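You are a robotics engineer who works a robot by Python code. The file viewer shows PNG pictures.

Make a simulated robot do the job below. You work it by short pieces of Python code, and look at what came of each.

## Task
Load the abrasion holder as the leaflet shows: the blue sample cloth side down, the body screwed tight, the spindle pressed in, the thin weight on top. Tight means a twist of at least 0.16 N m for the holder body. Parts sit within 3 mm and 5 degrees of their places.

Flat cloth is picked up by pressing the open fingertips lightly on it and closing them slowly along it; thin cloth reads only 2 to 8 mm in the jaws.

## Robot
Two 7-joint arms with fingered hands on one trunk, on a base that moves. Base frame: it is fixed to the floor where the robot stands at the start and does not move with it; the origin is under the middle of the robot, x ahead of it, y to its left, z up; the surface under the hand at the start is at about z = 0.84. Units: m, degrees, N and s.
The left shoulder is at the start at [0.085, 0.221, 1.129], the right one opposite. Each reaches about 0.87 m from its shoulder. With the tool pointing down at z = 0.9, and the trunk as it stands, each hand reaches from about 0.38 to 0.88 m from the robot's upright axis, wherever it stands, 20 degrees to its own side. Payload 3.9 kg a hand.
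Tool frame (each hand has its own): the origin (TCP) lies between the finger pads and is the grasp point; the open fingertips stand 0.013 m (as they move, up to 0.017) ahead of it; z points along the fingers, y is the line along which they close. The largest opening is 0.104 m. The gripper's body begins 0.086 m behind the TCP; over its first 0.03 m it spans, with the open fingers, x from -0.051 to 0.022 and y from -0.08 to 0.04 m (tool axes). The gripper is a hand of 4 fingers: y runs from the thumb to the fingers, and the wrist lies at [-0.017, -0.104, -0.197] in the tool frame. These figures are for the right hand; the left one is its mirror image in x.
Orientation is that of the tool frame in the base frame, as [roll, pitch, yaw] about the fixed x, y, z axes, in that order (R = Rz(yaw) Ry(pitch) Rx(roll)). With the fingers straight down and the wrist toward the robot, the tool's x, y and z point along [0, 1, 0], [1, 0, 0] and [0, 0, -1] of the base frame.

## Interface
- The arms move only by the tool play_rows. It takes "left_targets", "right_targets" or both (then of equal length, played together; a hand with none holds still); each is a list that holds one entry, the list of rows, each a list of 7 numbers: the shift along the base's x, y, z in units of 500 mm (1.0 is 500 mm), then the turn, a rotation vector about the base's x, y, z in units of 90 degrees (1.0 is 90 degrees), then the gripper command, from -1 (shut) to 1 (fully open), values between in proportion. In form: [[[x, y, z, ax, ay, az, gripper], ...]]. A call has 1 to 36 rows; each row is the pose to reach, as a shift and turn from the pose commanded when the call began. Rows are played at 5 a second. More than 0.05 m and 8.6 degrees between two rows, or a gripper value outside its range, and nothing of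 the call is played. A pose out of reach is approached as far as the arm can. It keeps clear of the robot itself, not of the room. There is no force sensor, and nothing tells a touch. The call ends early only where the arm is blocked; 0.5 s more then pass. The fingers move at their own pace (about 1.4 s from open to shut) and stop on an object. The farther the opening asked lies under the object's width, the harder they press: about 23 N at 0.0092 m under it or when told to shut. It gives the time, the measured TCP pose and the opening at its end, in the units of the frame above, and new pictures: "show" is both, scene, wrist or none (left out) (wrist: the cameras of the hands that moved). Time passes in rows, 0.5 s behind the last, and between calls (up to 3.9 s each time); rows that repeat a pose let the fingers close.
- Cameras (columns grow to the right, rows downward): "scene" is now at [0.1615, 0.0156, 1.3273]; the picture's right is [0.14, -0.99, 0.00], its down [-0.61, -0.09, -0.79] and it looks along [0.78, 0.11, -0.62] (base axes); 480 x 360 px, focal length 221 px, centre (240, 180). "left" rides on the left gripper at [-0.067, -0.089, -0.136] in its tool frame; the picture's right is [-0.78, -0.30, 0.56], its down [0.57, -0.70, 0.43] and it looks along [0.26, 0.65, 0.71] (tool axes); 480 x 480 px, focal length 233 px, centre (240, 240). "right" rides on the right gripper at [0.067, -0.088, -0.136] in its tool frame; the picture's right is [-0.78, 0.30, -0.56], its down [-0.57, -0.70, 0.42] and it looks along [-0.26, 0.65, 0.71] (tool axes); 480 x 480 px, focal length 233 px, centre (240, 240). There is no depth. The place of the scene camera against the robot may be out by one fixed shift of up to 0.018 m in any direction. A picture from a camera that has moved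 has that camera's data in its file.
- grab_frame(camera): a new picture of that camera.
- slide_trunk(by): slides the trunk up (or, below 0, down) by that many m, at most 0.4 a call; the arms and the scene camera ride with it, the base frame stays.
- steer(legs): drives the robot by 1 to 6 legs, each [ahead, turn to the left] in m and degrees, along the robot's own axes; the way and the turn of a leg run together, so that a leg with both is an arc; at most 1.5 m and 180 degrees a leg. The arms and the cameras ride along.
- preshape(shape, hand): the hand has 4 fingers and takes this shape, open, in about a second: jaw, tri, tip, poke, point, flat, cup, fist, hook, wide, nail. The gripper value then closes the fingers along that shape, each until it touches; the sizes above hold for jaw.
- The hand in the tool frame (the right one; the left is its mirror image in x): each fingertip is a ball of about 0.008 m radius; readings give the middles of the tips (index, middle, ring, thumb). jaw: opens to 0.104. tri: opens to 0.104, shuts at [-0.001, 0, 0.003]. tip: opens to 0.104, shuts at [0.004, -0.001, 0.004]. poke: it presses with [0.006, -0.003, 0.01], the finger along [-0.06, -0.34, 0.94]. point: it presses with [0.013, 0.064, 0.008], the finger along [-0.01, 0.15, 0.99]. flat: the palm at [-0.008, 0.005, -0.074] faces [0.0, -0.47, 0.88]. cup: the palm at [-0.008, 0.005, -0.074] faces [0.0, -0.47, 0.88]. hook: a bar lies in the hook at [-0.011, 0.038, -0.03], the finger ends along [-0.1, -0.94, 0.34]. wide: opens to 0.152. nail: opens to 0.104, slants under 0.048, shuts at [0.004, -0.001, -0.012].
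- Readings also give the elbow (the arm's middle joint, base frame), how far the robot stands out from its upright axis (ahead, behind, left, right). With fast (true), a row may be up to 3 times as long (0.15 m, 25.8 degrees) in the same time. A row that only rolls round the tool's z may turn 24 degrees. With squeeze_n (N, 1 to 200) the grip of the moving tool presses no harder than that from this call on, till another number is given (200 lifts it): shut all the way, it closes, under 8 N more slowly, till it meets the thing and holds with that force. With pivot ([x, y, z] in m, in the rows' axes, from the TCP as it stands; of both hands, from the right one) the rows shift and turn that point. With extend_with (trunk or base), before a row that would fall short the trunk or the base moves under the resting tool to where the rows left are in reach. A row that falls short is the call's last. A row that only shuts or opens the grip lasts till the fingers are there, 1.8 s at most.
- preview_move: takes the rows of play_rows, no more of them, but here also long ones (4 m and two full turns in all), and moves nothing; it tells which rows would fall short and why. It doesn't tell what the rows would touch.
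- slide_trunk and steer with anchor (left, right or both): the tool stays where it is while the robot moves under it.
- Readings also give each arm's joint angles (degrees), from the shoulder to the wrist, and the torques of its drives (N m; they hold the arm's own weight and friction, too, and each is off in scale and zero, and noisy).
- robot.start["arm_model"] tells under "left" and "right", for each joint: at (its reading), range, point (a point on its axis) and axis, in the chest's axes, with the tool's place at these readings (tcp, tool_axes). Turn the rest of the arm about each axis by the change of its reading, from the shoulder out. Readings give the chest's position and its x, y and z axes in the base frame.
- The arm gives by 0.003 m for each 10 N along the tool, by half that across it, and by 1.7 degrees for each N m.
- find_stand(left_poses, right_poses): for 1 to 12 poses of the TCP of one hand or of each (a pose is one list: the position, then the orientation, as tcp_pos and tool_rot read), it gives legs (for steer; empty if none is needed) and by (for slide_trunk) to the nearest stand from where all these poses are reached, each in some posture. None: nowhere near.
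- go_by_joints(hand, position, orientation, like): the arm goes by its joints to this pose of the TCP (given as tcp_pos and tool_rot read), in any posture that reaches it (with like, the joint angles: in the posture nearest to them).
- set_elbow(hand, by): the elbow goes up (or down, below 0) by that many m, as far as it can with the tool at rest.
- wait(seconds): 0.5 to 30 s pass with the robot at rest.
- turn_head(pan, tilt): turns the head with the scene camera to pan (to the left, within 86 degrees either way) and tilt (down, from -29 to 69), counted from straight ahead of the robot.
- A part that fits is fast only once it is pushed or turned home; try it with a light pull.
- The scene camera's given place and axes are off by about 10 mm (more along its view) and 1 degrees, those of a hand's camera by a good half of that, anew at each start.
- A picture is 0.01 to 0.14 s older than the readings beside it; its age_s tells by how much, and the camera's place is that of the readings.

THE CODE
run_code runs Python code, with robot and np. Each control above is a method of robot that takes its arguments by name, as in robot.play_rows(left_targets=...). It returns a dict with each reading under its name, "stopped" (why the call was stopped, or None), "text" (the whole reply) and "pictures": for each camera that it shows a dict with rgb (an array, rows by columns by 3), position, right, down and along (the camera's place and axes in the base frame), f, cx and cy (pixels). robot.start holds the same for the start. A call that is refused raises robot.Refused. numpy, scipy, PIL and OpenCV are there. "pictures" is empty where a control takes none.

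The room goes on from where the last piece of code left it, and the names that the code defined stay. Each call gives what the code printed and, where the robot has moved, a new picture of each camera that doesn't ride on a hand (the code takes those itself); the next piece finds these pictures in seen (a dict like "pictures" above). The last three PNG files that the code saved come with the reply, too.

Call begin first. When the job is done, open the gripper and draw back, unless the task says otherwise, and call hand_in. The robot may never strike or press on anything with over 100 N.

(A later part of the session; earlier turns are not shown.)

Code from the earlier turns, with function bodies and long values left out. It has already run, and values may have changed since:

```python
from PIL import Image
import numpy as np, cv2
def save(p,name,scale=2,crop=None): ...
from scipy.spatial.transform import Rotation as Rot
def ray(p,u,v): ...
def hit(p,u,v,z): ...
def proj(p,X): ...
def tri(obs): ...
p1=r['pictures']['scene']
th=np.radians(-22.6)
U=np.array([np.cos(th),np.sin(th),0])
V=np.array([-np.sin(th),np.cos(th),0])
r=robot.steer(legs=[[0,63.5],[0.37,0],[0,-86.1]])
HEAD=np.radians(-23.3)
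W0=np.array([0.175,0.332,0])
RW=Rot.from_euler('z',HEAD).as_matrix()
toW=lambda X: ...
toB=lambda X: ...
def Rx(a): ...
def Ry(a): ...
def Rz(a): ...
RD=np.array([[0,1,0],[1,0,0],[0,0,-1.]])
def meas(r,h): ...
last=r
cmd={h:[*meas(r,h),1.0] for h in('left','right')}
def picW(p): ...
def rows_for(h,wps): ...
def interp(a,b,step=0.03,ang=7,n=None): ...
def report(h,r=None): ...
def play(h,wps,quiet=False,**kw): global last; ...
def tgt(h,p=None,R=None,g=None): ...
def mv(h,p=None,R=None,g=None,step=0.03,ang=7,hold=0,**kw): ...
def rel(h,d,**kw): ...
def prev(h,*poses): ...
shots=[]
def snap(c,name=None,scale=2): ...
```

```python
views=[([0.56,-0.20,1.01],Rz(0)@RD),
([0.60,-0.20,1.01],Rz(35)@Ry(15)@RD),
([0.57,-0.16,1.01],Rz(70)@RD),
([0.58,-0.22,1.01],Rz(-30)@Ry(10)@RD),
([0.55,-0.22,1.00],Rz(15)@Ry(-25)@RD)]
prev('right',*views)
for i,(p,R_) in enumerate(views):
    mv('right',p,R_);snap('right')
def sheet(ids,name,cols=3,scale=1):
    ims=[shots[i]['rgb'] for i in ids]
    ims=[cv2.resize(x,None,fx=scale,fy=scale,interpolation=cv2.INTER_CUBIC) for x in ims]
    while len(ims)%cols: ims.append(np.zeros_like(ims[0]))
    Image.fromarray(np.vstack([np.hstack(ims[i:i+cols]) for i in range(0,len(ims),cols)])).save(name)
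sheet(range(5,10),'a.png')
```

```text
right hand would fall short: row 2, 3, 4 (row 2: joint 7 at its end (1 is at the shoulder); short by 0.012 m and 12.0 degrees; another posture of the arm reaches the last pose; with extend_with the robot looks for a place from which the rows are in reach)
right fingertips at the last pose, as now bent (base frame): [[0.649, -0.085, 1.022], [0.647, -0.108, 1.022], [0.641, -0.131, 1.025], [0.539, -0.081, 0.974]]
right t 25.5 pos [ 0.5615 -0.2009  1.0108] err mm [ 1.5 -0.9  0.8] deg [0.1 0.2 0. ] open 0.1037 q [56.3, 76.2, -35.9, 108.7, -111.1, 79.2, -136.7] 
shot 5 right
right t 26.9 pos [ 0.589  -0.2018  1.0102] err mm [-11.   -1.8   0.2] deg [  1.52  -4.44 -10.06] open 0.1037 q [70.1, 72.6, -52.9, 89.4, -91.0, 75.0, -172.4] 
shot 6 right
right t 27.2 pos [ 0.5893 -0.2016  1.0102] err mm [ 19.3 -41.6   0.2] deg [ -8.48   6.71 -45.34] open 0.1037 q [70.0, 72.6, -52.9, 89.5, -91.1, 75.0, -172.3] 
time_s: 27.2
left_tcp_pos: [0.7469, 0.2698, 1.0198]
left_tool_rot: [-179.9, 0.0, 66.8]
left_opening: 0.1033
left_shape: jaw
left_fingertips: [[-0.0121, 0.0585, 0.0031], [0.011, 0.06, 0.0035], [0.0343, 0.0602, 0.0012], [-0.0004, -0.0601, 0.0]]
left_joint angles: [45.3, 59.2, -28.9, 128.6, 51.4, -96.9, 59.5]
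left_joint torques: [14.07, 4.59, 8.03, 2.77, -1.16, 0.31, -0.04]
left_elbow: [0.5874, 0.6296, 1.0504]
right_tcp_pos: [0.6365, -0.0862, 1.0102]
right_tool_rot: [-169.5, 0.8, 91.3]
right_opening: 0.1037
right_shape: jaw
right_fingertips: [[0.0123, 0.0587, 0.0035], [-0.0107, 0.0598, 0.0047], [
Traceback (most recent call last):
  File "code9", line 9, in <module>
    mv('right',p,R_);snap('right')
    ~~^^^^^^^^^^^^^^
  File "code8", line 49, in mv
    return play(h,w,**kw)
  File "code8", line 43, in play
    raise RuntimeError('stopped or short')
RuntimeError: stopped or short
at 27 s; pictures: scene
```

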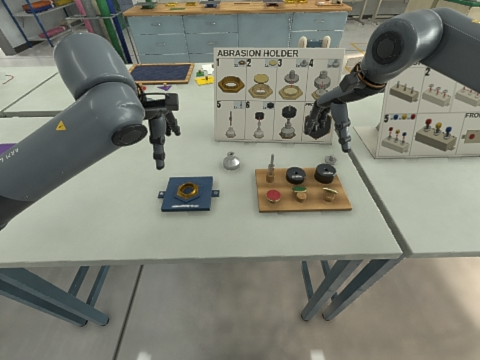

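```python
from scipy.optimize import least_squares
AM=robot.start['arm_model']
def chest():
    return toW(last['chest position']), RW.T@np.array(last['chest axes']).T
def fk(h,q,pts=False):
    m=AM[h];Rr=np.eye(3);t=np.zeros(3);P=[]
    for i in range(7):
        a=np.array(m['axis'][i]);a=a/np.linalg.norm(a);c=np.array(m['point'][i])
        P.append(Rr@c+t)
        Ri=Rot.from_rotvec(a*np.radians(q[i]-m['at'][i])).as_matrix()
        t=t+Rr@(c-Ri@c);Rr=Rr@Ri
    c0,Rc=chest()
    p=c0+Rc@(Rr@np.array(m['tcp'])+t);R_=Rc@Rr@np.array(m['tool_axes']).T
    if pts: return p,R_,[c0+Rc@x for x in P]
    return p,R_
def ik(h,p,R_,q0,w=0.002):
    lo,hi=np.array(AM[h]['range']).T;q0=np.clip(q0,lo+1.1,hi-1.1)
    def f(q):
        a,b=fk(h,q)
        return np.r_[(a-p)*100,Rot.from_matrix(b@R_.T).as_rotvec()*20,(q-q0)*w]
    s=least_squares(f,q0,bounds=(lo+1,hi-1));return s.x,np.linalg.norm(s.fun[:6])
for h in('left','right'):
    print(fk(h,last[h+'_joint angles']),meas(last,h))
pv=robot.preview_move(right_targets=[rows_for('right',[tgt('right',[0.56,-0.2,1.1],RD)])]);print(pv)
_play=play
def play(h,wps,check=True,**kw):
    if check:
        for i in range(0,len(wps),36):
            sub=wps[:i+36]
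            if len(sub)>36: sub=[sub[int(round(j))] for j in np.linspace(0,len(sub)-1,36)]
        t=robot.preview_move(**{h+'_targets':[rows_for(h,sub)]})['text']
        if 'would fall short' in t: 
            print(t);raise RuntimeError('preview short')
    return _play(h,wps,**kw)
q,e=ik('right',np.array([0.52,-0.27,1.12]),RD,np.array([47,56,-8,120,60,-105,43.]));print(q,e)
q,e=ik('right',np.array([0.52,-0.27,1.12]),RD,np.array([62,87,-27,100,85,-87,29.]));print(q,e)
```

```text
(array([0.5494, 0.171 , 1.0212]), array([[-0.0026,  1.    ,  0.0004],
       [ 1.    ,  0.0026, -0.001 ],
       [-0.001 ,  0.0004, -1.    ]])) (array([0.5499, 0.1691, 1.0198]), array([[-0.0017,  1.    , -0.0017],
       [ 1.    ,  0.0017, -0.    ],
       [ 0.    , -0.0017, -1.    ]]))
(array([ 0.5883, -0.1999,  1.0107]), array([[-0.4186,  0.8942, -0.1588],
       [ 0.908 ,  0.4091, -0.0901],
       [-0.0156, -0.1819, -0.9832]])) (array([ 0.5893, -0.2016,  1.0102]), array([[-0.4162,  0.8951, -0.16  ],
       [ 0.9091,  0.407 , -0.0883],
       [-0.014 , -0.1822, -0.9832]]))
{'stopped': None, 'text': 'every row is in reach\nright fingertips at the last pose, as now bent (base frame): [[0.668, -0.085, 1.097], [0.659, -0.106, 1.096], [0.65, -0.128, 1.1], [0.553, -0.049, 1.099]]', 'every row is in reach': '', 'right fingertips at the last pose, as now bent (base frame)': [[0.668, -0.085, 1.097], [0.659, -0.106, 1.096], [0.65, -0.128, 1.1], [0.553, -0.049, 1.099]], 'pictures': {}}
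[  41.4534   59.3636   -1.418   126.5325   62.5217 -111.1787   44.0523] 0.0001902263180343177
[ 52.6841  95.8677 -24.3064 128.435   85.6818 -80.3191  51.9738] 0.000941326293397552
at 27 s; pictures: scene
```

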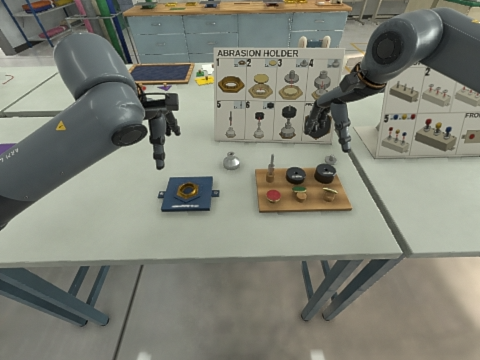

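```python
def gbj(h,p,R_,like):
    global last
    r=robot.go_by_joints(hand=h,position=[float(x) for x in toB(p)],orientation=[float(x) for x in Rot.from_matrix(RW@R_).as_euler('xyz',degrees=True)],like=[float(x) for x in like])
    last=r;cmd[h][0]=np.array(p,float);cmd[h][1]=R_;report(h);return r
mv('right',[0.50,-0.27,1.15],Ry(-20)@RD)
q,e=ik('right',np.array([0.50,-0.27,1.15]),Ry(-20)@RD,np.array([47,70,-20,120,70,-90,43.]));print(q,e)
r=gbj('right',[0.50,-0.27,1.15],Ry(-20)@RD,q)
print(r['text'][:300])
```

```text
right t 28.9 pos [ 0.4968 -0.2696  1.1519] err mm [-3.2  0.4  1.9] deg [-0.2 -0.4  0.2] open 0.1037 q [64.1, 121.2, -39.1, 124.6, -87.2, 50.5, -140.5] 
[ 26.0636  66.2928   9.8981 141.2234  55.066  -95.0965  47.4131] 0.000964877395069018
right t 33.7 pos [ 0.4999 -0.2692  1.1476] err mm [-0.1  0.8 -2.4] deg [ 0.2 -0.1 -0.1] open 0.1037 q [39.8, 140.5, -21.0, 143.9, 84.1, -32.6, 67.8] 
time_s: 33.7
left_tcp_pos: [0.7461, 0.2712, 1.0187]
left_tool_rot: [-179.9, 0.0, 66.8]
left_opening: 0.1033
left_shape: jaw
left_fingertips: [[-0.0121, 0.0585, 0.0031], [0.011, 0.06, 0.0035], [0.0343, 0.0602, 0.0012], [-0.0004, -0.0601, 0.0]]
left_joint angles: [45.5, 59.2, -28.8, 128.6, 51.7, -97.1
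at 34 s; pictures: scene
```

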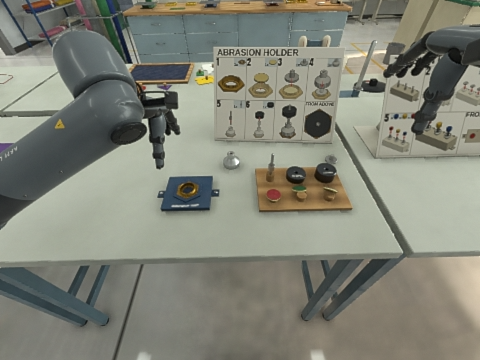

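```python
views=[([0.57,-0.22,1.02],Rz(0)@RD),
([0.60,-0.20,1.01],Rz(35)@Ry(15)@RD),
([0.57,-0.18,1.01],Rz(70)@RD),
([0.58,-0.22,1.01],Rz(-30)@Ry(10)@RD),
([0.55,-0.22,1.01],Rz(15)@Ry(-25)@RD)]
i0=len(shots)
for i,(p,R_) in enumerate(views):
    mv('right',p,R_,hold=1);snap('right')
sheet([5,6]+list(range(i0,len(shots)))[1:],'a.png')
```

```text
right t 35.6 pos [ 0.5707 -0.2187  1.0209] err mm [0.7 1.3 0.9] deg [ 0.1 -0.2 -0. ] open 0.1037 q [-31.8, 141.6, 34.8, 120.7, 88.6, -39.4, 67.5] 
shot 7 right
right hand would fall short: row 6, 7 (row 6: joint 1, 2 at its end (1 is at the shoulder); short by 0.004 m and 3.0 degrees; another posture of the arm reaches the last pose; with extend_with the robot looks for a place from which the rows are in reach)
right fingertips at the last pose, as now bent (base frame): [[0.7, -0.066, 0.992], [0.705, -0.088, 0.991], [0.711, -0.112, 0.994], [0.59, -0.101, 1.025]]
Traceback (most recent call last):
  File "code12", line 9, in <module>
    mv('right',p,R_,hold=1);snap('right')
    ~~^^^^^^^^^^^^^^^^^^^^^
  File "code8", line 49, in mv
    return play(h,w,**kw)
  File "code10", line 34, in play
    print(t);raise RuntimeError('preview short')
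             ^^^^^^^^^^^^^^^^^^^^^^^^^^^^^^^^^^^
RuntimeError: preview short
at 36 s; pictures: scene
```

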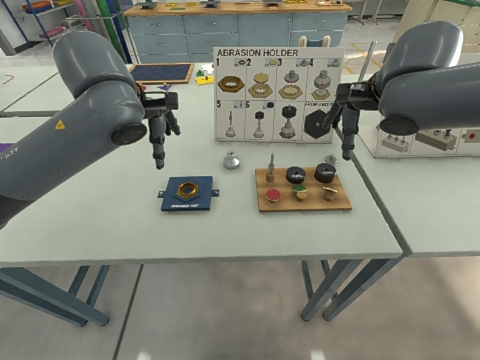

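```python
print(toW(last['right_elbow']))
last=robot.set_elbow(hand='right',by=-0.2);report('right');print(toW(last['right_elbow']))
```

```text
[ 0.1716 -0.4013  1.3257]
right t 37.0 pos [ 0.5708 -0.2196  1.0205] err mm [0.8 0.4 0.5] deg [ 0.1 -0.2 -0.1] open 0.1037 q [-66.4, 131.2, 72.1, 119.0, 76.6, -54.7, 65.1] 
[ 0.1864 -0.4468  1.2539]
at 37 s; pictures: scene
```

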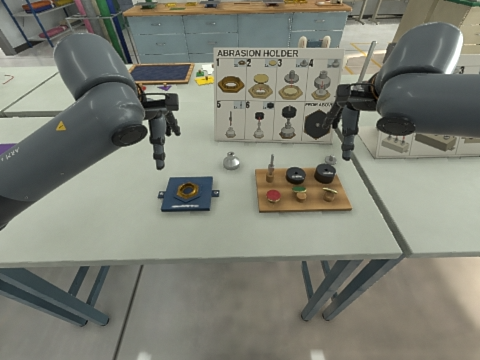

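```python
last=robot.set_elbow(hand='right',by=0.05);report('right')
mv('right',[0.56,-0.26,1.10],RD)
q,e=ik('right',np.array([0.56,-0.26,1.10]),RD,np.array([56,76,-30,109,69,-90,43.]));print(q,e)
r=gbj('right',[0.56,-0.26,1.10],RD,q)
```

```text
right t 38.4 pos [ 0.5707 -0.2193  1.0202] err mm [0.7 0.7 0.2] deg [ 0.1 -0.2 -0. ] open 0.1037 q [-40.7, 136.8, 44.8, 120.1, 84.4, -44.8, 67.1] 
right t 39.4 pos [ 0.5603 -0.2594  1.0987] err mm [ 0.3  0.6 -1.3] deg [ 0.2 -0.3 -0. ] open 0.1037 q [-32.3, 129.0, 47.7, 116.4, 96.8, -55.5, 51.8] 
[ 51.2373  79.3354 -23.4885 121.9325  73.0015 -88.5068  50.2   ] 0.0003794626653947019
right t 42.5 pos [ 0.5602 -0.2581  1.1002] err mm [0.2 1.9 0.2] deg [ 0.1 -0.  -0.2] open 0.1037 q [50.4, 78.0, -21.9, 121.9, 72.4, -89.8, 50.2]
at 43 s; pictures: scene
```

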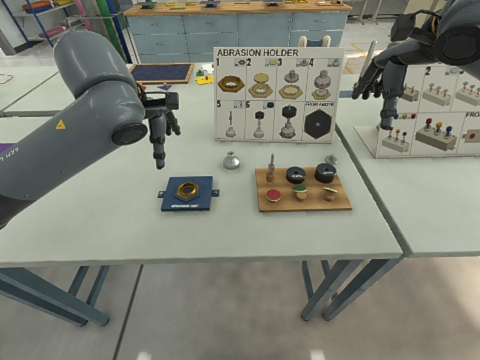

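```python
i0=len(shots)
for i,(p,R_) in enumerate(views[1:]):
    mv('right',p,R_,hold=1);snap('right')
sheet([5,6]+list(range(i0,len(shots))),'a.png')
```

```text
right t 44.4 pos [ 0.6012 -0.2012  1.0108] err mm [ 1.2 -1.2  0.8] deg [-0.   0.   0.1] open 0.1037 q [59.8, 59.4, -36.0, 101.4, 79.5, -90.6, 13.0] 
shot 8 right
right t 46.1 pos [ 0.5703 -0.1789  1.0111] err mm [0.3 1.1 1.1] deg [ 0.06 -0.13  0.2 ] open 0.1037 q [49.1, 61.6, -23.8, 106.1, 97.1, -82.5, -22.6] 
shot 9 right
right t 49.7 pos [ 0.5803 -0.2199  1.0098] err mm [ 0.3  0.1 -0.2] deg [ 0.31 -0.06 -0.2 ] open 0.1037 q [59.1, 64.0, -41.3, 114.8, 61.8, -104.1, 83.0] 
shot 10 right
right t 52.3 pos [ 0.5494 -0.2195  1.0098] err mm [-0.6  0.5 -0.2] deg [-0.1  -0.03  0.  ] open 0.1037 q [12.5, 94.7, -19.0, 138.7, 32.8, -39.4, 67.1] 
shot 11 right
Traceback (most recent call last):
  File "code15", line 5, in <module>
    sheet([5,6]+list(range(i0,len(shots))),'a.png')
    ^^^^^
NameError: name 'sheet' is not defined
at 52 s; pictures: scene
```

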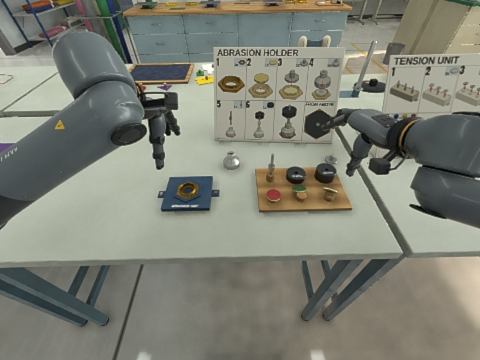

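```python
def sheet(ids,name,cols=3,scale=1):
    ims=[shots[i]['rgb'] for i in ids]
    ims=[cv2.resize(x,None,fx=scale,fy=scale,interpolation=cv2.INTER_CUBIC) for x in ims]
    while len(ims)%cols: ims.append(np.zeros_like(ims[0]))
    Image.fromarray(np.vstack([np.hstack(ims[i:i+cols]) for i in range(0,len(ims),cols)])).save(name)
sheet([5,6,8,9,10,11],'a.png')
save(shots[11],'b.png',2)
save(shots[9],'c.png',2)
```

```text
at 52 s; pictures: a.png, b.png, c.png
```

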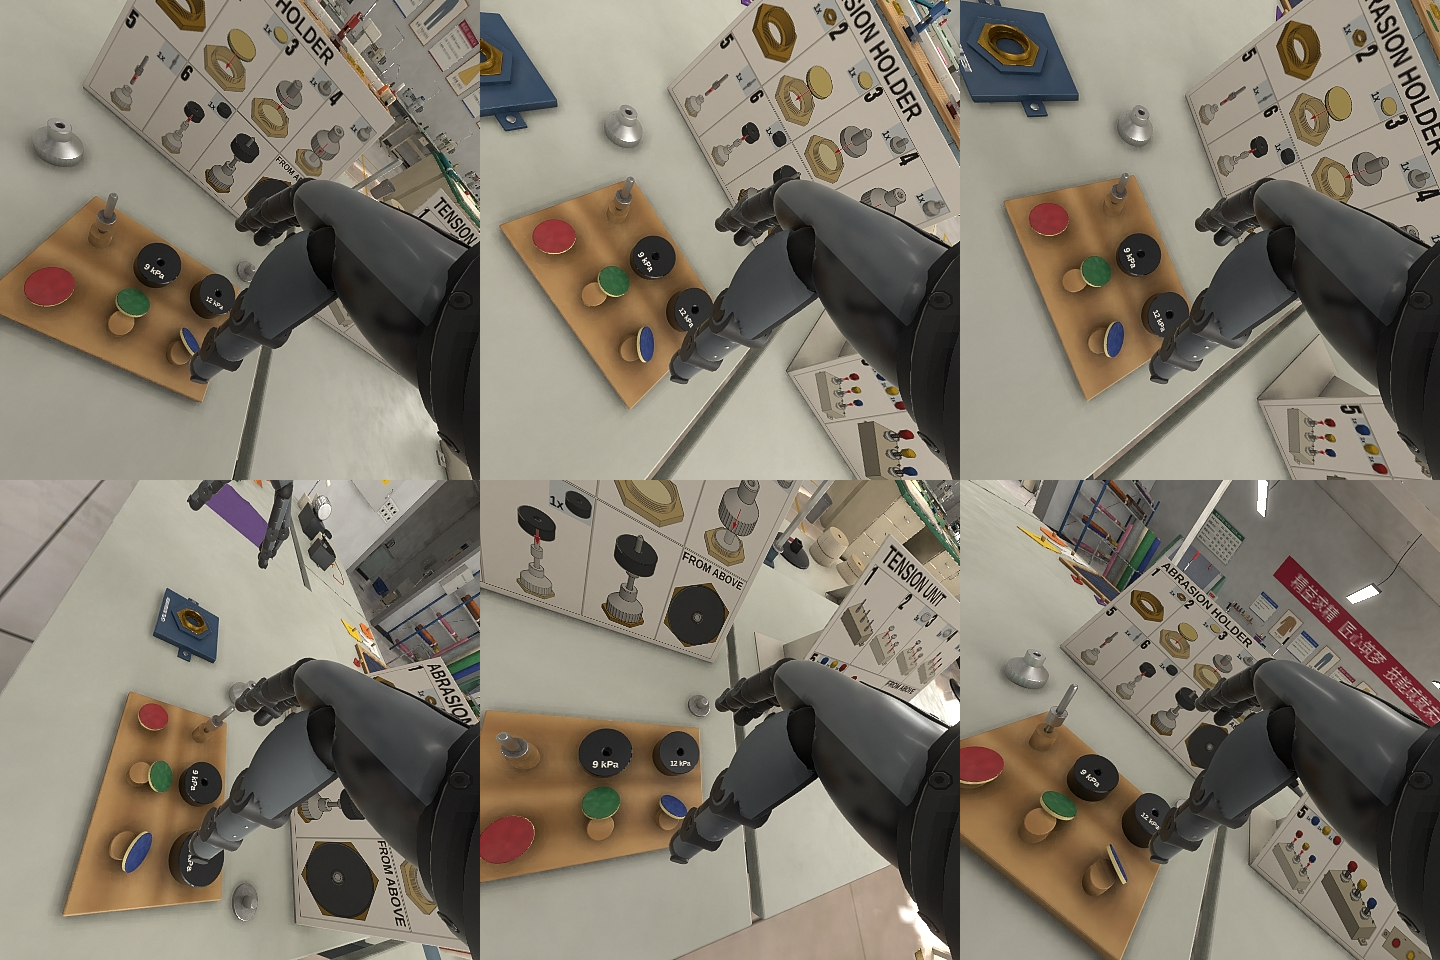

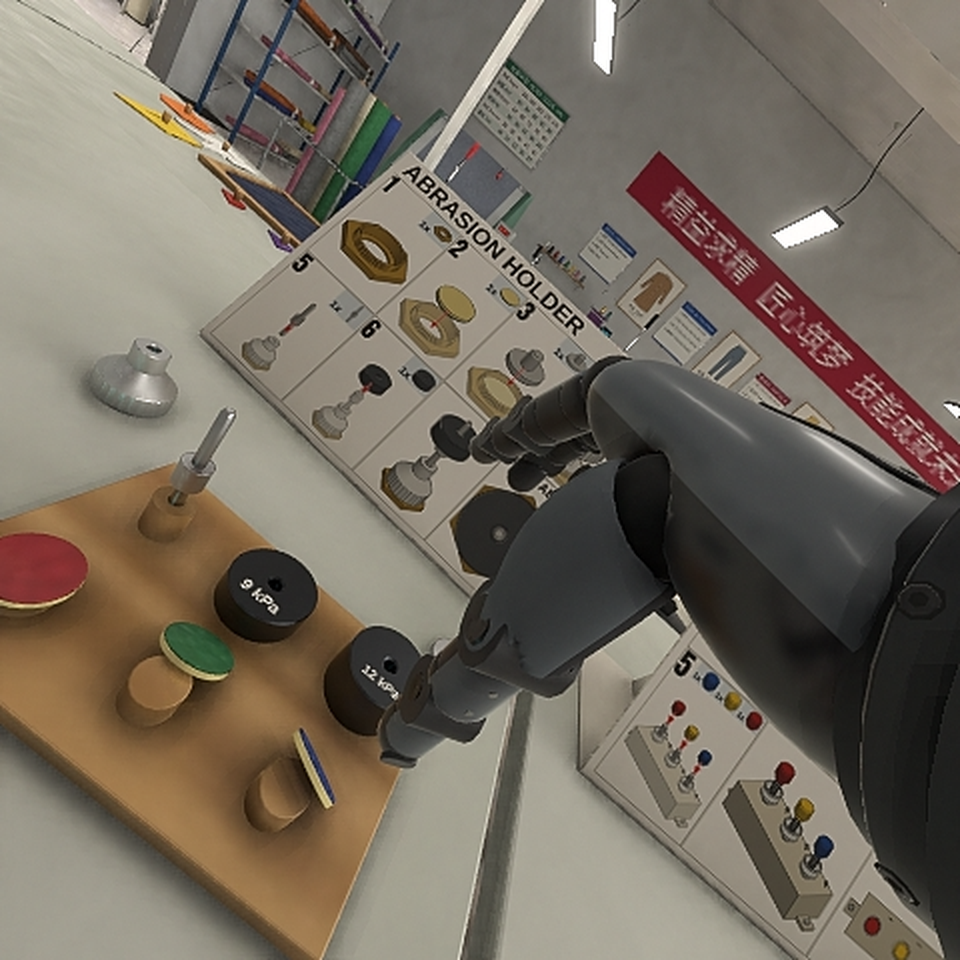

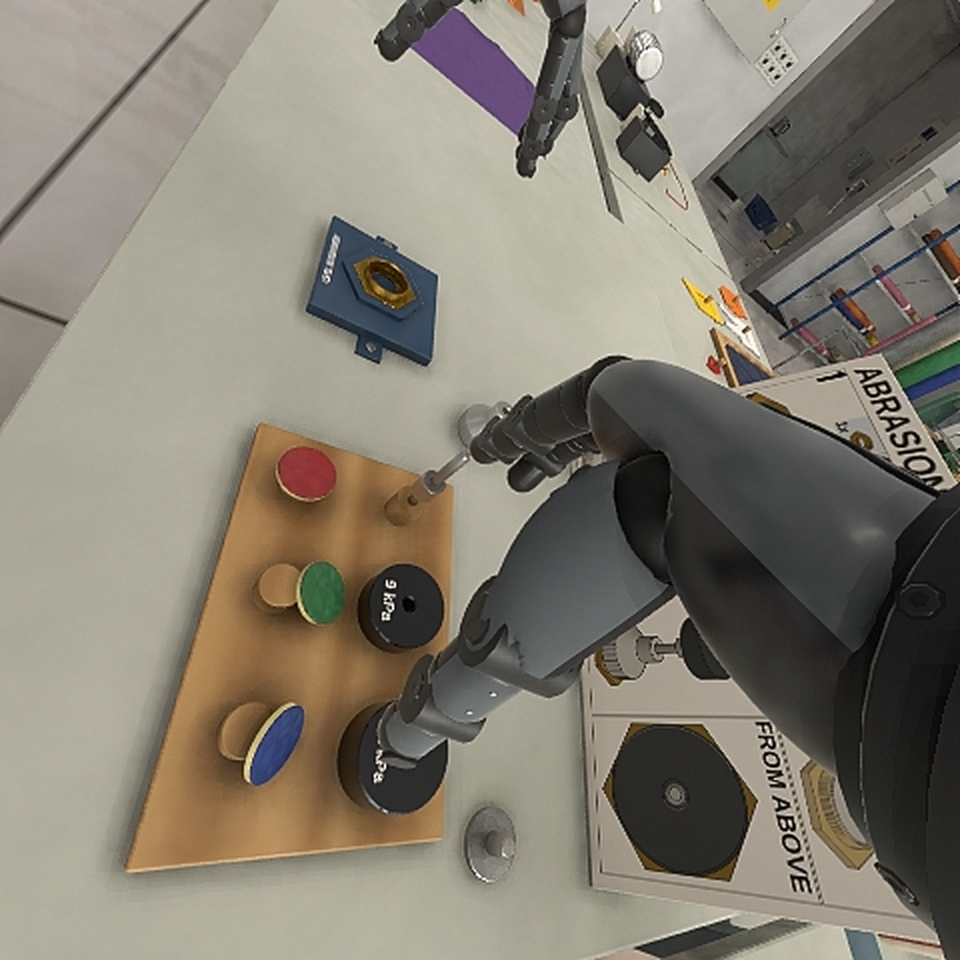

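```python
def camR(p): return np.array([p['right'],p['down'],p['along']]).T
for s in shots:
    if s['cam']=='scene':continue
    out=[]
    for key in('meas','cmd'):
        p,R_=s[key];out+= [R_.T@(s['position']-p)*1000,np.degrees(Rot.from_matrix(R_.T@camR(s)).as_rotvec())]
    print(s['id'],s['cam'],*[np.round(o,2) for o in out])
```

```text
0 left [ -66.21  -87.95 -134.65] [ -36.04  -47.17 -139.74] [ -66.21  -87.95 -134.65] [ -36.04  -47.17 -139.74]
1 right [  67.06  -88.24 -136.15] [-35.85  47.09 139.8 ] [  67.06  -88.24 -136.15] [-35.85  47.09 139.8 ]
3 right [  66.98  -89.47 -137.66] [-35.93  46.83 139.74] [  65.44  -87.58 -136.6 ] [-35.97  46.96 139.71]
4 left [ -67.28  -88.47 -135.96] [ -35.98  -47.06 -139.82] [ -67.84  -88.03 -134.7 ] [ -36.11  -46.89 -139.89]
5 right [  68.49  -88.23 -135.27] [-36.22  47.21 139.76] [  67.35  -86.3  -136.5 ] [-36.03  47.   139.86]
6 right [  67.81  -88.54 -136.95] [-35.96  46.92 139.94] [  84.86  -95.84 -129.41] [-41.77  52.01 148.36]
7 right [  67.27  -87.85 -135.29] [-35.94  47.07 139.9 ] [  68.35  -87.57 -136.  ] [-35.9   47.36 139.89]
8 right [  67.64  -88.65 -135.99] [-36.14  47.07 139.65] [  65.87  -88.68 -136.81] [-36.11  47.07 139.55]
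9 right [  67.37  -88.5  -135.67] [-35.83  46.98 139.76] [  67.41  -87.87 -136.5 ] [-35.88  47.09 139.5 ]
10 right [  69.67  -86.97 -137.62] [-36.13  46.98 139.8 ] [  69.34  -86.31 -138.01] [-35.79  46.96 140.12]
11 right [  66.9   -87.94 -136.8 ] [-35.87  46.98 139.8 ] [  67.7   -88.46 -136.69] [-35.95  46.95 139.71]
at 52 s; pictures: none, as the robot has not moved
```

```python
i0=len(shots)
for p,R_ in [([0.55,-0.27,1.00],Rz(25)@Ry(-10)@RD),([0.60,-0.29,0.99],Rz(50)@Ry(10)@RD),([0.60,-0.30,1.00],Rz(5)@Ry(20)@RD),([0.56,-0.26,1.10],RD)]:
    mv('right',p,R_,hold=1);snap('right')
for p,R_ in [([0.58,0.13,1.0],Rz(-30)@Ry(10)@RD),([0.58,0.10,1.0],Rz(-65)@RD),([0.62,0.08,1.01],Rz(-15)@Ry(15)@RD),([0.58,0.14,0.98],Rz(25)@Ry(10)@RD),([0.56,0.15,0.97],Rz(-10)@Ry(-20)@RD),([0.58,0.16,0.96],Rz(0)@Ry(5)@RD)]:
    mv('left',p,R_,hold=1);snap('left')
sheet(range(i0,i0+4),'a.png',2,1.3);sheet(range(i0+4,len(shots)),'b.png')
```

```text
right t 53.4 pos [ 0.5501 -0.268   0.9998] err mm [ 0.1  2.  -0.2] deg [ 0.08 -0.18  0.3 ] open 0.1037 q [26.1, 102.2, -23.8, 129.7, 81.7, -38.8, 26.4] 
shot 12 right
right t 55.1 pos [ 0.5991 -0.2901  0.9902] err mm [-0.9 -0.1  0.2] deg [-0.14 -0.01  0.2 ] open 0.1037 q [53.9, 72.7, -35.4, 98.0, 94.9, -79.7, -15.5] 
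shot 13 right
right t 57.1 pos [ 0.6011 -0.2991  1.    ] err mm [ 1.1  0.9 -0. ] deg [0.2  0.02 0.1 ] open 0.1037 q [60.1, 71.5, -42.1, 98.8, 80.7, -89.7, 32.8] 
shot 14 right
right t 58.6 pos [ 0.5603 -0.2609  1.0991] err mm [ 0.3 -0.9 -0.9] deg [ 0. -0. -0.] open 0.1037 q [56.4, 85.7, -31.3, 122.8, 76.7, -82.3, 51.6] 
shot 15 right
left t 60.1 pos [0.58  0.129 0.999] err mm [-0. -1. -1.] deg [ 0.05  0.09 -0.2 ] open 0.1033 q [54.1, 51.5, -33.3, 111.3, 67.2, -91.4, 27.1] 
shot 16 left
left t 61.7 pos [0.5794 0.1005 0.9986] err mm [-0.6  0.5 -1.4] deg [-0.17  0.14 -0.3 ] open 0.1033 q [51.0, 48.8, -27.1, 107.3, 82.3, -82.9, -10.0] 
shot 17 left
left t 64.0 pos [0.6199 0.08   1.0072] err mm [-0.1  0.  -2.8] deg [-0.07  0.12 -0.2 ] open 0.1033 q [66.2, 40.1, -41.3, 95.9, 61.8, -97.4, 41.3] 
shot 18 left
left t 66.2 pos [0.5793 0.1396 0.9797] err mm [-0.7 -0.4 -0.3] deg [-0.22  0.01 -0.  ] open 0.1033 q [61.3, 53.7, -47.9, 114.3, 56.2, -104.1, 86.5] 
shot 19 left
left t 68.2 pos [0.5584 0.1484 0.9683] err mm [-1.6 -1.6 -1.7] deg [ 0.38 -0.17 -0.2 ] open 0.1033 q [39.0, 76.2, -47.1, 137.0, 25.0, -61.8, 71.2] 
shot 20 left
left t 69.7 pos [0.5789 0.1591 0.9581] err mm [-1.1 -0.9 -1.9] deg [-0.1  0.1  0.1] open 0.1033 q [56.0, 65.3, -48.8, 120.9, 56.7, -83.3, 64.0] 
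shot 21 left
at 70 s; pictures: scene, a.png, b.png
```

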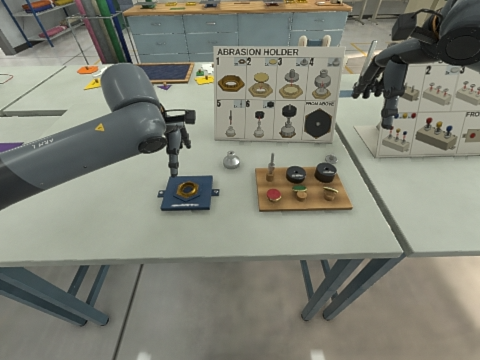

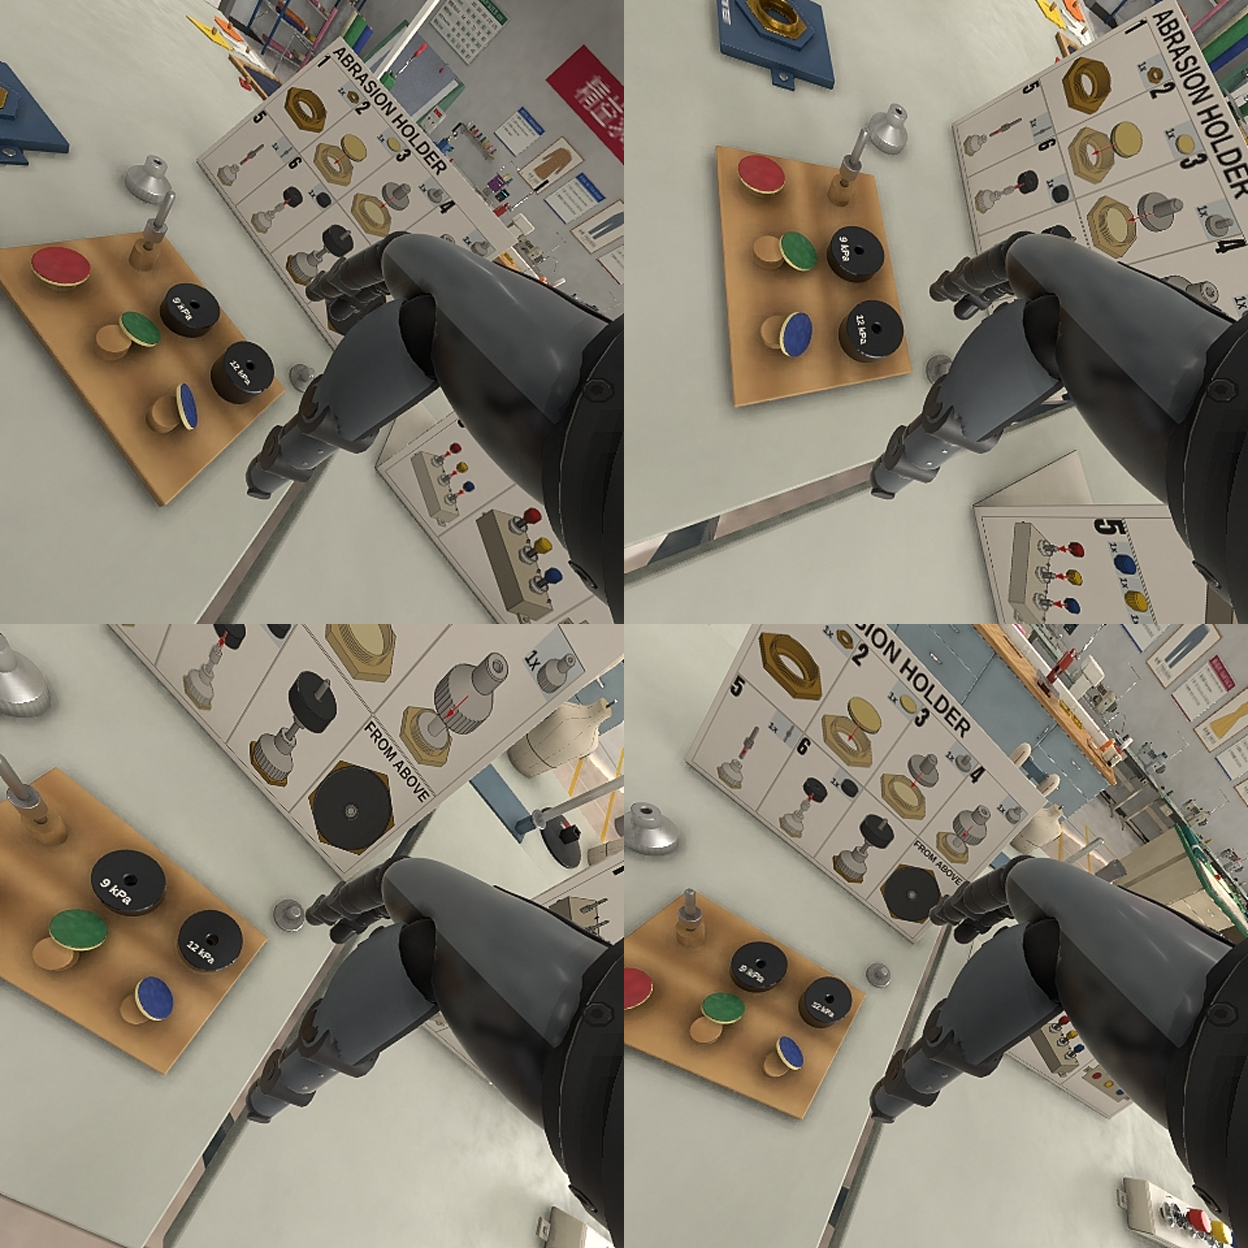

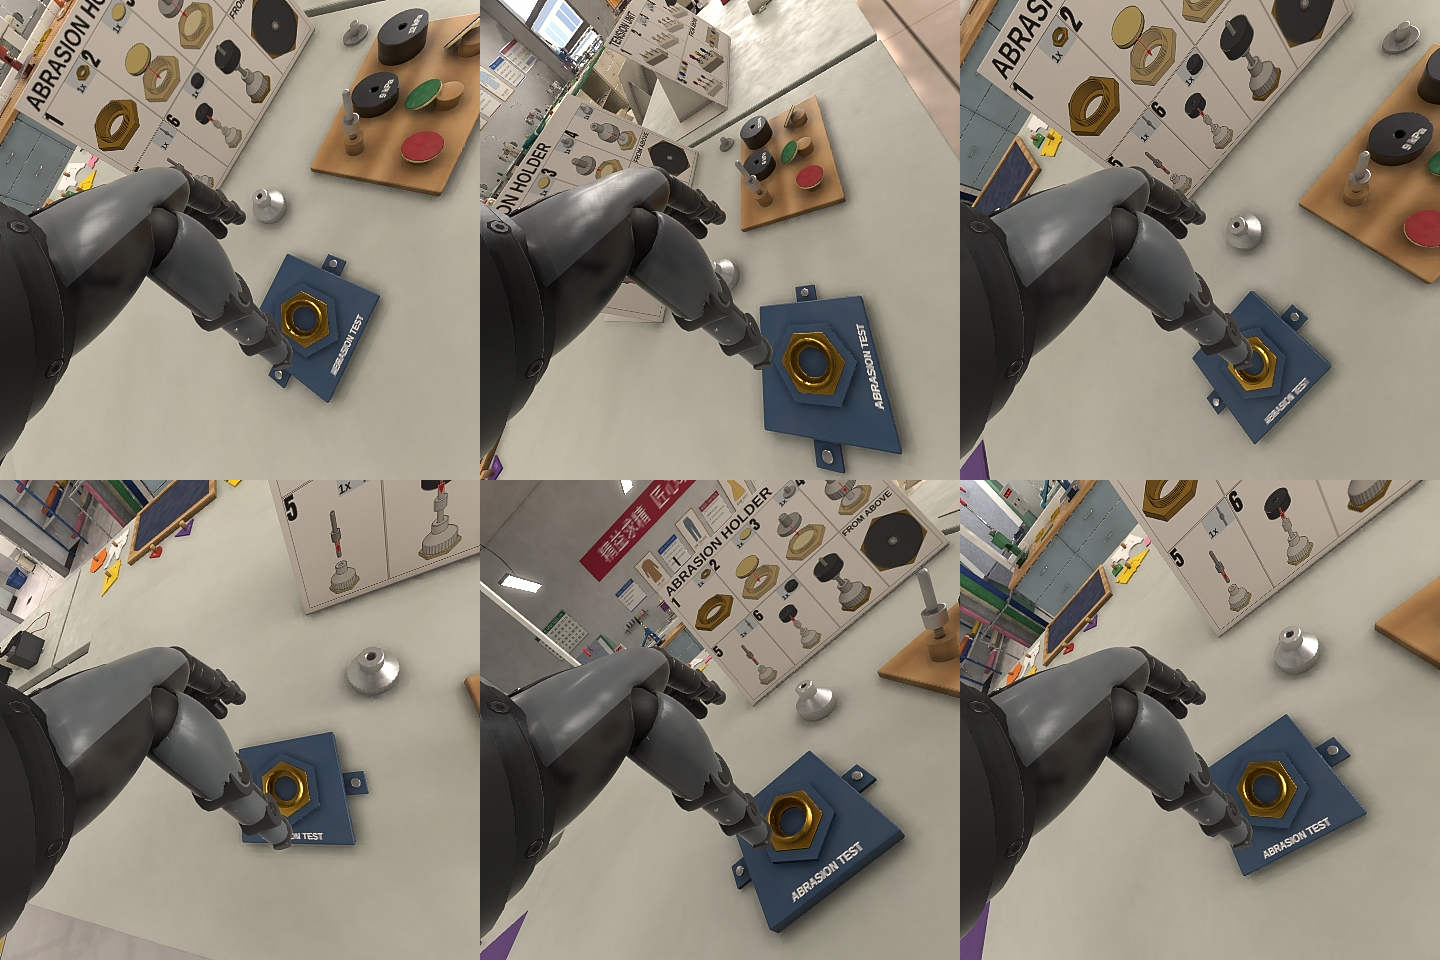

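```python
import time
from scipy.sparse import lil_matrix
def handmask(c):
    m=np.full((480,480),255,np.uint8)
    if c=='right': poly=[(228,215),(255,188),(305,168),(345,175),(480,235),(480,480),(430,480),(405,400),(325,310),(280,360),(235,380),(200,392),(180,375),(200,320),(240,265),(245,245)]
    else: poly=[(252,215),(225,180),(175,160),(135,160),(0,195),(0,480),(40,430),(85,365),(150,285),(195,340),(245,360),(280,378),(298,360),(285,310),(245,260),(235,240)]
    cv2.fillPoly(m,[np.array(poly,np.int32)],0);return cv2.erode(m,np.ones((7,7),np.uint8))
sift=cv2.SIFT_create(contrastThreshold=0.02,enable_precise_upscale=True) if 'enable_precise_upscale' in (cv2.SIFT_create.__doc__ or '') else cv2.SIFT_create(contrastThreshold=0.02)
def feats(s):
    if 'kp' in s: return
    g=cv2.cvtColor(s['rgb'],cv2.COLOR_RGB2GRAY)
    k,d=sift.detectAndCompute(g,handmask(s['cam']) if s['cam']!='scene' else None)
    d=np.sqrt(d/(d.sum(1,keepdims=True)+1e-9))
    s['kp']=np.array([x.pt for x in k])+0.5;s['des']=d.astype(np.float32)   # pixel-corner coords
ids=[s['id'] for s in shots if s['cam']!='scene']
for i in ids: feats(shots[i])
print(cv2.__version__,[len(shots[i]['kp']) for i in ids],'enable_precise_upscale' in (cv2.SIFT_create.__doc__ or ''))
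def rays(s,uv):
    d=np.c_[(uv[:,0]-s['cx'])/s['f'],(uv[:,1]-s['cy'])/s['f'],np.ones(len(uv))]@camR(s).T
    return d/np.linalg.norm(d,axis=1,keepdims=True)
bf=cv2.BFMatcher()
def match(a,b):
    mm=bf.knnMatch(a['des'],b['des'],k=2)
    g=np.array([(m.queryIdx,m.trainIdx) for m,n in mm if m.distance<0.75*n.distance])
    if len(g)<10: return []
    da=rays(a,a['kp'][g[:,0]]);db=rays(b,b['kp'][g[:,1]]);t=b['position']-a['position']
    n=np.cross(t,da);n/=np.linalg.norm(n,axis=1,keepdims=True)
    ok=np.abs((n*db).sum(1))<0.04
    g=g[ok]
    if len(g)<10: return []
    K=np.array([[a['f'],0,240],[0,a['f'],240],[0,0,1]])
    E,m=cv2.findEssentialMat(a['kp'][g[:,0]],b['kp'][g[:,1]],K,cv2.RANSAC,0.999,1.0)
    return g[m.ravel()>0] if m is not None and m.sum()>=8 else []
def tracks(ids):
    par={}
    def f(x):
        while par.setdefault(x,x)!=x: x=par[x]
        return x
    for i in ids:
        for j in ids:
            if j>i:
                for a,b in match(shots[i],shots[j]):
                    ka=(i,tuple(np.round(shots[i]['kp'][a],2)));kb=(j,tuple(np.round(shots[j]['kp'][b],2)))
                    par[f(ka)]=f(kb)
    T={}
    for x in list(par): T.setdefault(f(x),[]).append(x)
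    return [t for t in T.values() if len(t)>=3 and len(set(i for i,_ in t))==len(t)]
t0=time.time();TR=tracks(ids);print(len(TR),time.time()-t0)
import collections
print(sorted(collections.Counter(i for t in TR for i,_ in t).items()))
```

```text
4.12.0 [505, 590, 571, 472, 499, 488, 522, 449, 325, 423, 515, 574, 504, 240, 568, 469, 527, 362, 289, 554, 332] True
432 3.2793827056884766
[(0, 97), (1, 178), (3, 173), (4, 107), (5, 177), (6, 151), (7, 183), (8, 129), (9, 37), (10, 50), (11, 78), (12, 108), (13, 119), (14, 44), (15, 196), (16, 119), (17, 35), (18, 90), (19, 35), (20, 105), (21, 68)]
at 70 s; pictures: none, as the robot has not moved
```

```python
NOM={}
for c in('left','right'):
    ss=[s for s in shots if s['cam']==c]
    NOM[c]=(np.mean([s['meas'][1].T@(s['position']-s['meas'][0]) for s in ss],0),Rot.from_matrix([s['meas'][1].T@camR(s) for s in ss]).mean().as_matrix())
print(NOM)
def toolprior(s):
    t,Rn=NOM[s['cam']];Rt=camR(s)@Rn.T;pt=s['position']-Rt@t
    P=[pt,s['meas'][0]];Rs=[Rt,s['meas'][1]]
    return np.mean(P,0),Rot.from_matrix(Rs).mean().as_matrix()
def BA(ids,TR,intr=True,sp=0.0007,sr=0.1,verbose=True):
    idx={i:k for k,i in enumerate(ids)};n=len(ids)
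    pri=[toolprior(shots[i]) for i in ids];PP=np.array([p for p,_ in pri]);PR=np.array([r for _,r in pri])
    ci=np.array([0 if shots[i]['cam']=='left' else 1 for i in ids])
    NT=np.array([NOM['left'][0],NOM['right'][0]]);NR=np.array([NOM['left'][1],NOM['right'][1]])
    X0=[];T2=[]
    for t in TR:
        X,res=tri([(shots[i],*uv) for i,uv in t])
        d=[(X-shots[i]['position'])@shots[i]['along'] for i,_ in t]
        if min(d)>0.08 and max(d)<12 and np.abs(res).max()<10: X0.append(X);T2.append(t)
    X0=np.array(X0);m=len(X0)
    oi=np.array([idx[i] for t in T2 for i,_ in t]);op=np.array([k for k,t in enumerate(T2) for _ in t]);ouv=np.array([uv for t in T2 for _,uv in t])
    def unpack(x):
        H=x[:16].reshape(2,8);D=x[16:16+6*n].reshape(n,6)
        Rt=Rot.from_rotvec(D[:,3:]).as_matrix()@PR;pt=PP+D[:,:3]
        ht=NT+H[:,:3];hR=NR@Rot.from_rotvec(H[:,3:6]).as_matrix()
        return H,D,Rt,pt,ht,hR,Rt@hR[ci],pt+np.einsum('nij,nj->ni',Rt,ht[ci])
    def ro(x):
        H,D,Rt,pt,ht,hR,Rc,pc=unpack(x);X=x[16+6*n:].reshape(m,3)
        d=np.einsum('oji,oj->oi',Rc[oi],X[op]-pc[oi]);xy=d[:,:2]/d[:,2:]
        h=H[ci[oi]];xy=xy*(1+h[:,7:8]*(xy**2).sum(1,keepdims=True))
        return (240+233.2*(1+h[:,6:7])*xy-ouv)
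    sig=np.r_[np.tile([.006]*3+[.012]*3+([.01,.02] if intr else [1e-6,1e-6]),2),np.tile([sp]*3+[np.radians(sr)]*3,n)]
    x=np.r_[np.zeros(16+6*n),X0.ravel()];N=len(x);no=len(oi)
    import scipy.sparse as spp
    for it in range(25):
        r0=ro(x);e=np.linalg.norm(r0,axis=1);c=max(0.5,4*0.7**it);w=1/np.sqrt(1+(e/c)**2)/0.35
        rows=[];cols=[];vals=[]
        for base,stride,own,cnt in[(0,8,ci[oi],2),(16,6,oi,n),(16+6*n,3,op,m)]:
            for k in range(stride):
                dx=np.zeros(N);dx[base+k+stride*np.arange(cnt)]=1e-6
                J=(ro(x+dx)-r0)/1e-6*w[:,None]
                for a in(0,1): rows.append(2*np.arange(no)+a);cols.append(base+k+stride*own);vals.append(J[:,a])
        J=spp.csr_matrix((np.concatenate(vals),(np.concatenate(rows),np.concatenate(cols))),shape=(2*no,N))
        A=(J.T@J).toarray();g=J.T@(r0*w[:,None]).ravel()
        k=len(sig);A[np.arange(k),np.arange(k)]+=1/sig**2;g[:k]+=x[:k]/sig**2
        A[np.arange(k,N),np.arange(k,N)]+=2.0
        x=x-np.linalg.solve(A,g)
    H,D,Rt,pt,ht,hR,Rc,pc=unpack(x);e=np.linalg.norm(ro(x),axis=1)
    sd=np.sqrt(np.diag(np.linalg.inv(A))[:16]).reshape(2,8)
    if verbose:
        print('median err',np.median(e),'n',m)
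        for k in(0,1): print('dt mm',H[k,:3]*1000,'+-',sd[k,:3]*1000,'dr deg',np.degrees(H[k,3:6]),'f,k',H[k,6:],'+-',sd[k,6:])
        print('pose delta rms',D[:,:3].std(0)*1000,np.degrees(D[:,3:].std(0)))
    return dict(ids=ids,HE={'left':(ht[0],hR[0]),'right':(ht[1],hR[1])},Rc=Rc,pc=pc,Rt=Rt,pt=pt,X=x[16+6*n:].reshape(m,3),T=T2,e=e,op=op,H=H)
B1=BA(ids,TR,True);B=BA(ids,TR,False)
for k,i in enumerate(ids):
    s=shots[i];print(i,s['cam'],(B['pt'][k]-s['cmd'][0])*1000,np.degrees(Rot.from_matrix(B['Rt'][k]@s['cmd'][1].T).as_rotvec()))
```

```text
{'left': (array([-0.067 , -0.0886, -0.1363]), array([[-0.7758,  0.5724,  0.2656],
       [-0.2951, -0.7012,  0.6491],
       [ 0.5578,  0.4252,  0.7128]])), 'right': (array([ 0.0675, -0.0884, -0.1363]), array([[-0.7755, -0.5731, -0.2647],
       [ 0.2966, -0.7009,  0.6487],
       [-0.5573,  0.4246,  0.7135]]))}
median err 0.1946533708286119 n 402
dt mm [  7.1267 -10.5005  -4.1982] +- [0.6468 0.8369 1.0869] dr deg [ 0.2485 -0.4729  0.1405] f,k [ 0.0006 -0.0012] +- [0.0021 0.0009]
dt mm [-2.1866 -3.7273 -5.911 ] +- [0.5354 0.6815 1.0632] dr deg [-0.1858  0.5921 -0.2473] f,k [ 0.0009 -0.0008] +- [0.0017 0.0007]
pose delta rms [0.4415 0.4164 0.348 ] [0.0458 0.0535 0.0425]
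median err 0.19500192606400132 n 402
dt mm [  7.2812 -10.4825  -3.8911] +- [0.6274 0.5953 1.0336] dr deg [ 0.254  -0.4436  0.1283] f,k [ 0. -0.] +- [0. 0.]
dt mm [-2.2949 -3.5106 -5.5948] +- [0.5214 0.5186 0.9884] dr deg [-0.1938  0.5653 -0.2546] f,k [ 0. -0.] +- [0. 0.]
pose delta rms [0.4397 0.4196 0.3418] [0.0477 0.0534 0.0433]
0 left [ 0.2458 -0.2448 -0.9746] [-0.0441  0.0717 -0.1426]
1 right [-0.18   -0.833   0.3933] [ 0.0262 -0.087  -0.    ]
3 right [ 1.6141 -1.7547  0.008 ] [0.0711 0.0017 0.0459]
4 left [-0.3388 -0.5717 -1.6175] [0.0709 0.0809 0.0979]
5 right [ 1.216   0.0329 -0.0599] [-0.037   0.0572  0.001 ]
6 right [-10.5615  -1.5301   0.2941] [  1.493   -4.3087 -10.2052]
7 right [ 0.2659  0.6719 -0.1197] [ 0.2128 -0.2257 -0.068 ]
8 right [ 1.2214 -0.5956  0.5348] [ 0.0156 -0.0157  0.1655]
9 right [0.0752 0.9814 0.3174] [-0.0054 -0.1054  0.211 ]
10 right [1.3608 0.4374 0.162 ] [ 0.2252  0.0235 -0.1767]
11 right [-0.4069  0.5134 -0.323 ] [-0.0191  0.0926  0.1087]
12 right [-0.1301  1.4954  0.2102] [ 0.0168 -0.1685  0.2006]
13 right [-0.6942 -0.1288 -0.0536] [-0.1109 -0.0528  0.2261]
14 right [1.0233 0.501  0.8085] [ 0.1333 -0.0149  0.1084]
15 right [ 0.7813 -0.64   -0.7312] [-0.0088 -0.1164  0.1008]
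16 left [ 0.0284 -0.6019 -1.8647] [ 0.1106  0.1392 -0.2648]
17 left [-0.3102  1.2757 -1.0191] [-0.1032  0.1126 -0.2216]
18 left [ 0.0435 -0.0817 -2.4897] [-0.1039  0.014  -0.1262]
19 left [-0.7711 -0.4978 -0.0568] [-0.1391  0.054   0.0266]
20 left [-0.8935 -1.7367 -0.5932] [ 0.3043 -0.1156 -0.1829]
21 left [-1.3929 -0.8936 -1.4192] [-0.1195 -0.03    0.0629]
at 70 s; pictures: none, as the robot has not moved
```

```python
HE=B['HE']
def setcam(s,pc,Rc):
    s['c']=dict(position=pc,right=Rc[:,0],down=Rc[:,1],along=Rc[:,2],f=233.2,cx=240.,cy=240.,rgb=s['rgb'])
def applyBA(B):
    for k,i in enumerate(B['ids']):
        setcam(shots[i],B['pc'][k],B['Rc'][k]);shots[i]['tool']=(B['pt'][k],B['Rt'][k])
applyBA(B)
C=lambda i: shots[i]['c']
def projN(p,X):
    d=(np.atleast_2d(X)-p['position'])@camR(p);return np.c_[p['cx']+p['f']*d[:,0]/d[:,2],p['cy']+p['f']*d[:,1]/d[:,2]]
def circ(c,r,n=(0,0,1),N=72):
    n=np.array(n,float);n/=np.linalg.norm(n);a=np.cross(n,[0,1,0.01]) if abs(n[1])<0.9 else np.cross(n,[1,0,0]);a/=np.linalg.norm(a);b=np.cross(n,a)
    t=np.linspace(0,2*np.pi,N+1);return np.array(c)+r*(np.outer(np.cos(t),a)+np.outer(np.sin(t),b))
def crop(p,center,half=40,size=480,curves=(),pts=(),label=None,gamma=1):
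    uv=projN(p,center)[0] if len(center)==3 else np.array(center,float)
    k=size/(2*half);u0=uv-half
    M=np.array([[k,0,k*(0.5-u0[0])-0.5],[0,k,k*(0.5-u0[1])-0.5]])
    im=cv2.warpAffine(p['rgb'],M,(size,size),flags=cv2.INTER_CUBIC)
    if gamma!=1: im=(255*(im/255.)**gamma).astype(np.uint8)
    cols=[(255,0,255),(0,255,255),(0,255,0),(255,255,0),(255,0,0),(255,255,255)]
    for j,cv in enumerate(curves):
        q=(projN(p,cv)-u0)*k-0.5;cv2.polylines(im,[np.round(q*16).astype(np.int32)],False,cols[j%6],1,cv2.LINE_AA,4)
    for j,X in enumerate(pts):
        q=(projN(p,X)[0]-u0)*k-0.5;cv2.drawMarker(im,(int(round(q[0])),int(round(q[1]))),cols[j%6],cv2.MARKER_CROSS,9,1)
    cv2.putText(im,f'{label if label is not None else ""} u0={u0[0]:.1f},{u0[1]:.1f} k={k:.2f}',(4,14),0,0.45,(255,255,255),1)
    return im
def grid(ims,name,cols=3):
    ims=list(ims)
    while len(ims)%cols: ims.append(np.zeros_like(ims[0]))
    Image.fromarray(np.vstack([np.hstack(ims[i:i+cols]) for i in range(0,len(ims),cols)])).save(name)
def tipcurves(s):
    pt,Rt=s['tool'];out=[]
    for t in s['tips']:
        X=pt+Rt@np.array(t);out.append(circ(X,0.008,X-s['c']['position']))
    return out
grid([crop(C(i),(240,300),110,660,tipcurves(shots[i]),label=i) for i in(12,21)],'a.png',2)
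def seg(i,col):
    im=shots[i]['rgb'].astype(float);R_,G,Bl=im[...,0],im[...,1],im[...,2]
    f={'blue':(Bl-(R_+G)/2),'green':G-(R_+Bl)/2,'red':R_-1.5*G}[col];return f
def discedge(i,col,X):
    f=seg(i,col);u,v=projN(C(i),X)[0]
    if not(10<u<470 and 10<v<470): return None
    F=cv2.resize(f,None,fx=4,fy=4,interpolation=cv2.INTER_CUBIC)
    win=f[int(v)-6:int(v)+7,int(u)-6:int(u)+7];mx=np.percentile(win,85)
    if mx<15: return None
    m=(F>mx*0.45).astype(np.uint8);n,lab,st,cen=cv2.connectedComponentsWithStats(m)
    k=min([k for k in range(1,n) if st[k,4]>400],key=lambda k:np.hypot(*(cen[k]/4-[u,v])))
    c=max(cv2.findContours((lab==k).astype(np.uint8),cv2.RETR_EXTERNAL,cv2.CHAIN_APPROX_NONE)[0],key=len)[:,0]
    return (c[::4]+0.5)/4
def fitcirc(obs,c0,r0,n0,flat=False):
    def nn(x): return np.array([0,0,1.]) if flat else Rot.from_rotvec([x[4],x[5],0]).apply(n0)
    def f(x):
        out=[]
        for p,uv in obs:
            P=projN(p,circ(x[:3],x[3],nn(x),120));a=P[:-1];d=P[1:]-a
            t=np.clip(((uv[:,None]-a)*d).sum(2)/(d*d).sum(1),0,1);e=uv[:,None]-a-t[...,None]*d
            D=np.linalg.norm(e,axis=2);k=D.argmin(1);j=np.arange(len(uv))
            out.append(D[j,k]*np.sign(e[j,k,0]*d[k,1]-e[j,k,1]*d[k,0]))
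        return np.concatenate(out)
    s=least_squares(f,np.r_[c0,r0,0,0],x_scale=[.001]*4+[.05]*2,loss='soft_l1',f_scale=0.4)
    return s.x[:3],s.x[3],nn(s.x),np.median(np.abs(s.fun))
D={}
for col,X,n0 in[('blue',[0.5416,-0.2359,0.888],[.4,-.3,.8]),('green',[0.56,-0.155,0.888],[0,0,1]),('red',[0.535,-0.085,0.887],[0,0,1])]:
    obs=[(C(i),discedge(i,col,X)) for i in(3,6,8,9,10,12,13,14,15)];obs=[o for o in obs if o[1] is not None]
    n0=np.array(n0)/np.linalg.norm(n0)
    D[col]=fitcirc(obs,X,0.018,n0);print(col,len(obs),D[col])
grid([crop(C(i),[0.55,-0.2,0.88],80,480,[circ(*D[c][:3]) for c in D],label=i) for i in(9,10,11,12,13,16)],'b.png')
```

```text
blue 9 (array([ 0.5482, -0.2375,  0.8688]), np.float64(0.017899948469524765), array([ 0.7213, -0.3507,  0.5972]), np.float64(0.19045077730223553))
green 8 (array([ 0.5571, -0.1554,  0.8632]), np.float64(0.01892503800418274), array([ 0.4493, -0.0112,  0.8933]), np.float64(0.1805060190440074))
red 6 (array([ 0.5304, -0.0814,  0.8716]), np.float64(0.018537086848034928), array([-0.0058,  0.0017,  1.    ]), np.float64(0.19109505659334064))
at 70 s; pictures: a.png, b.png
```

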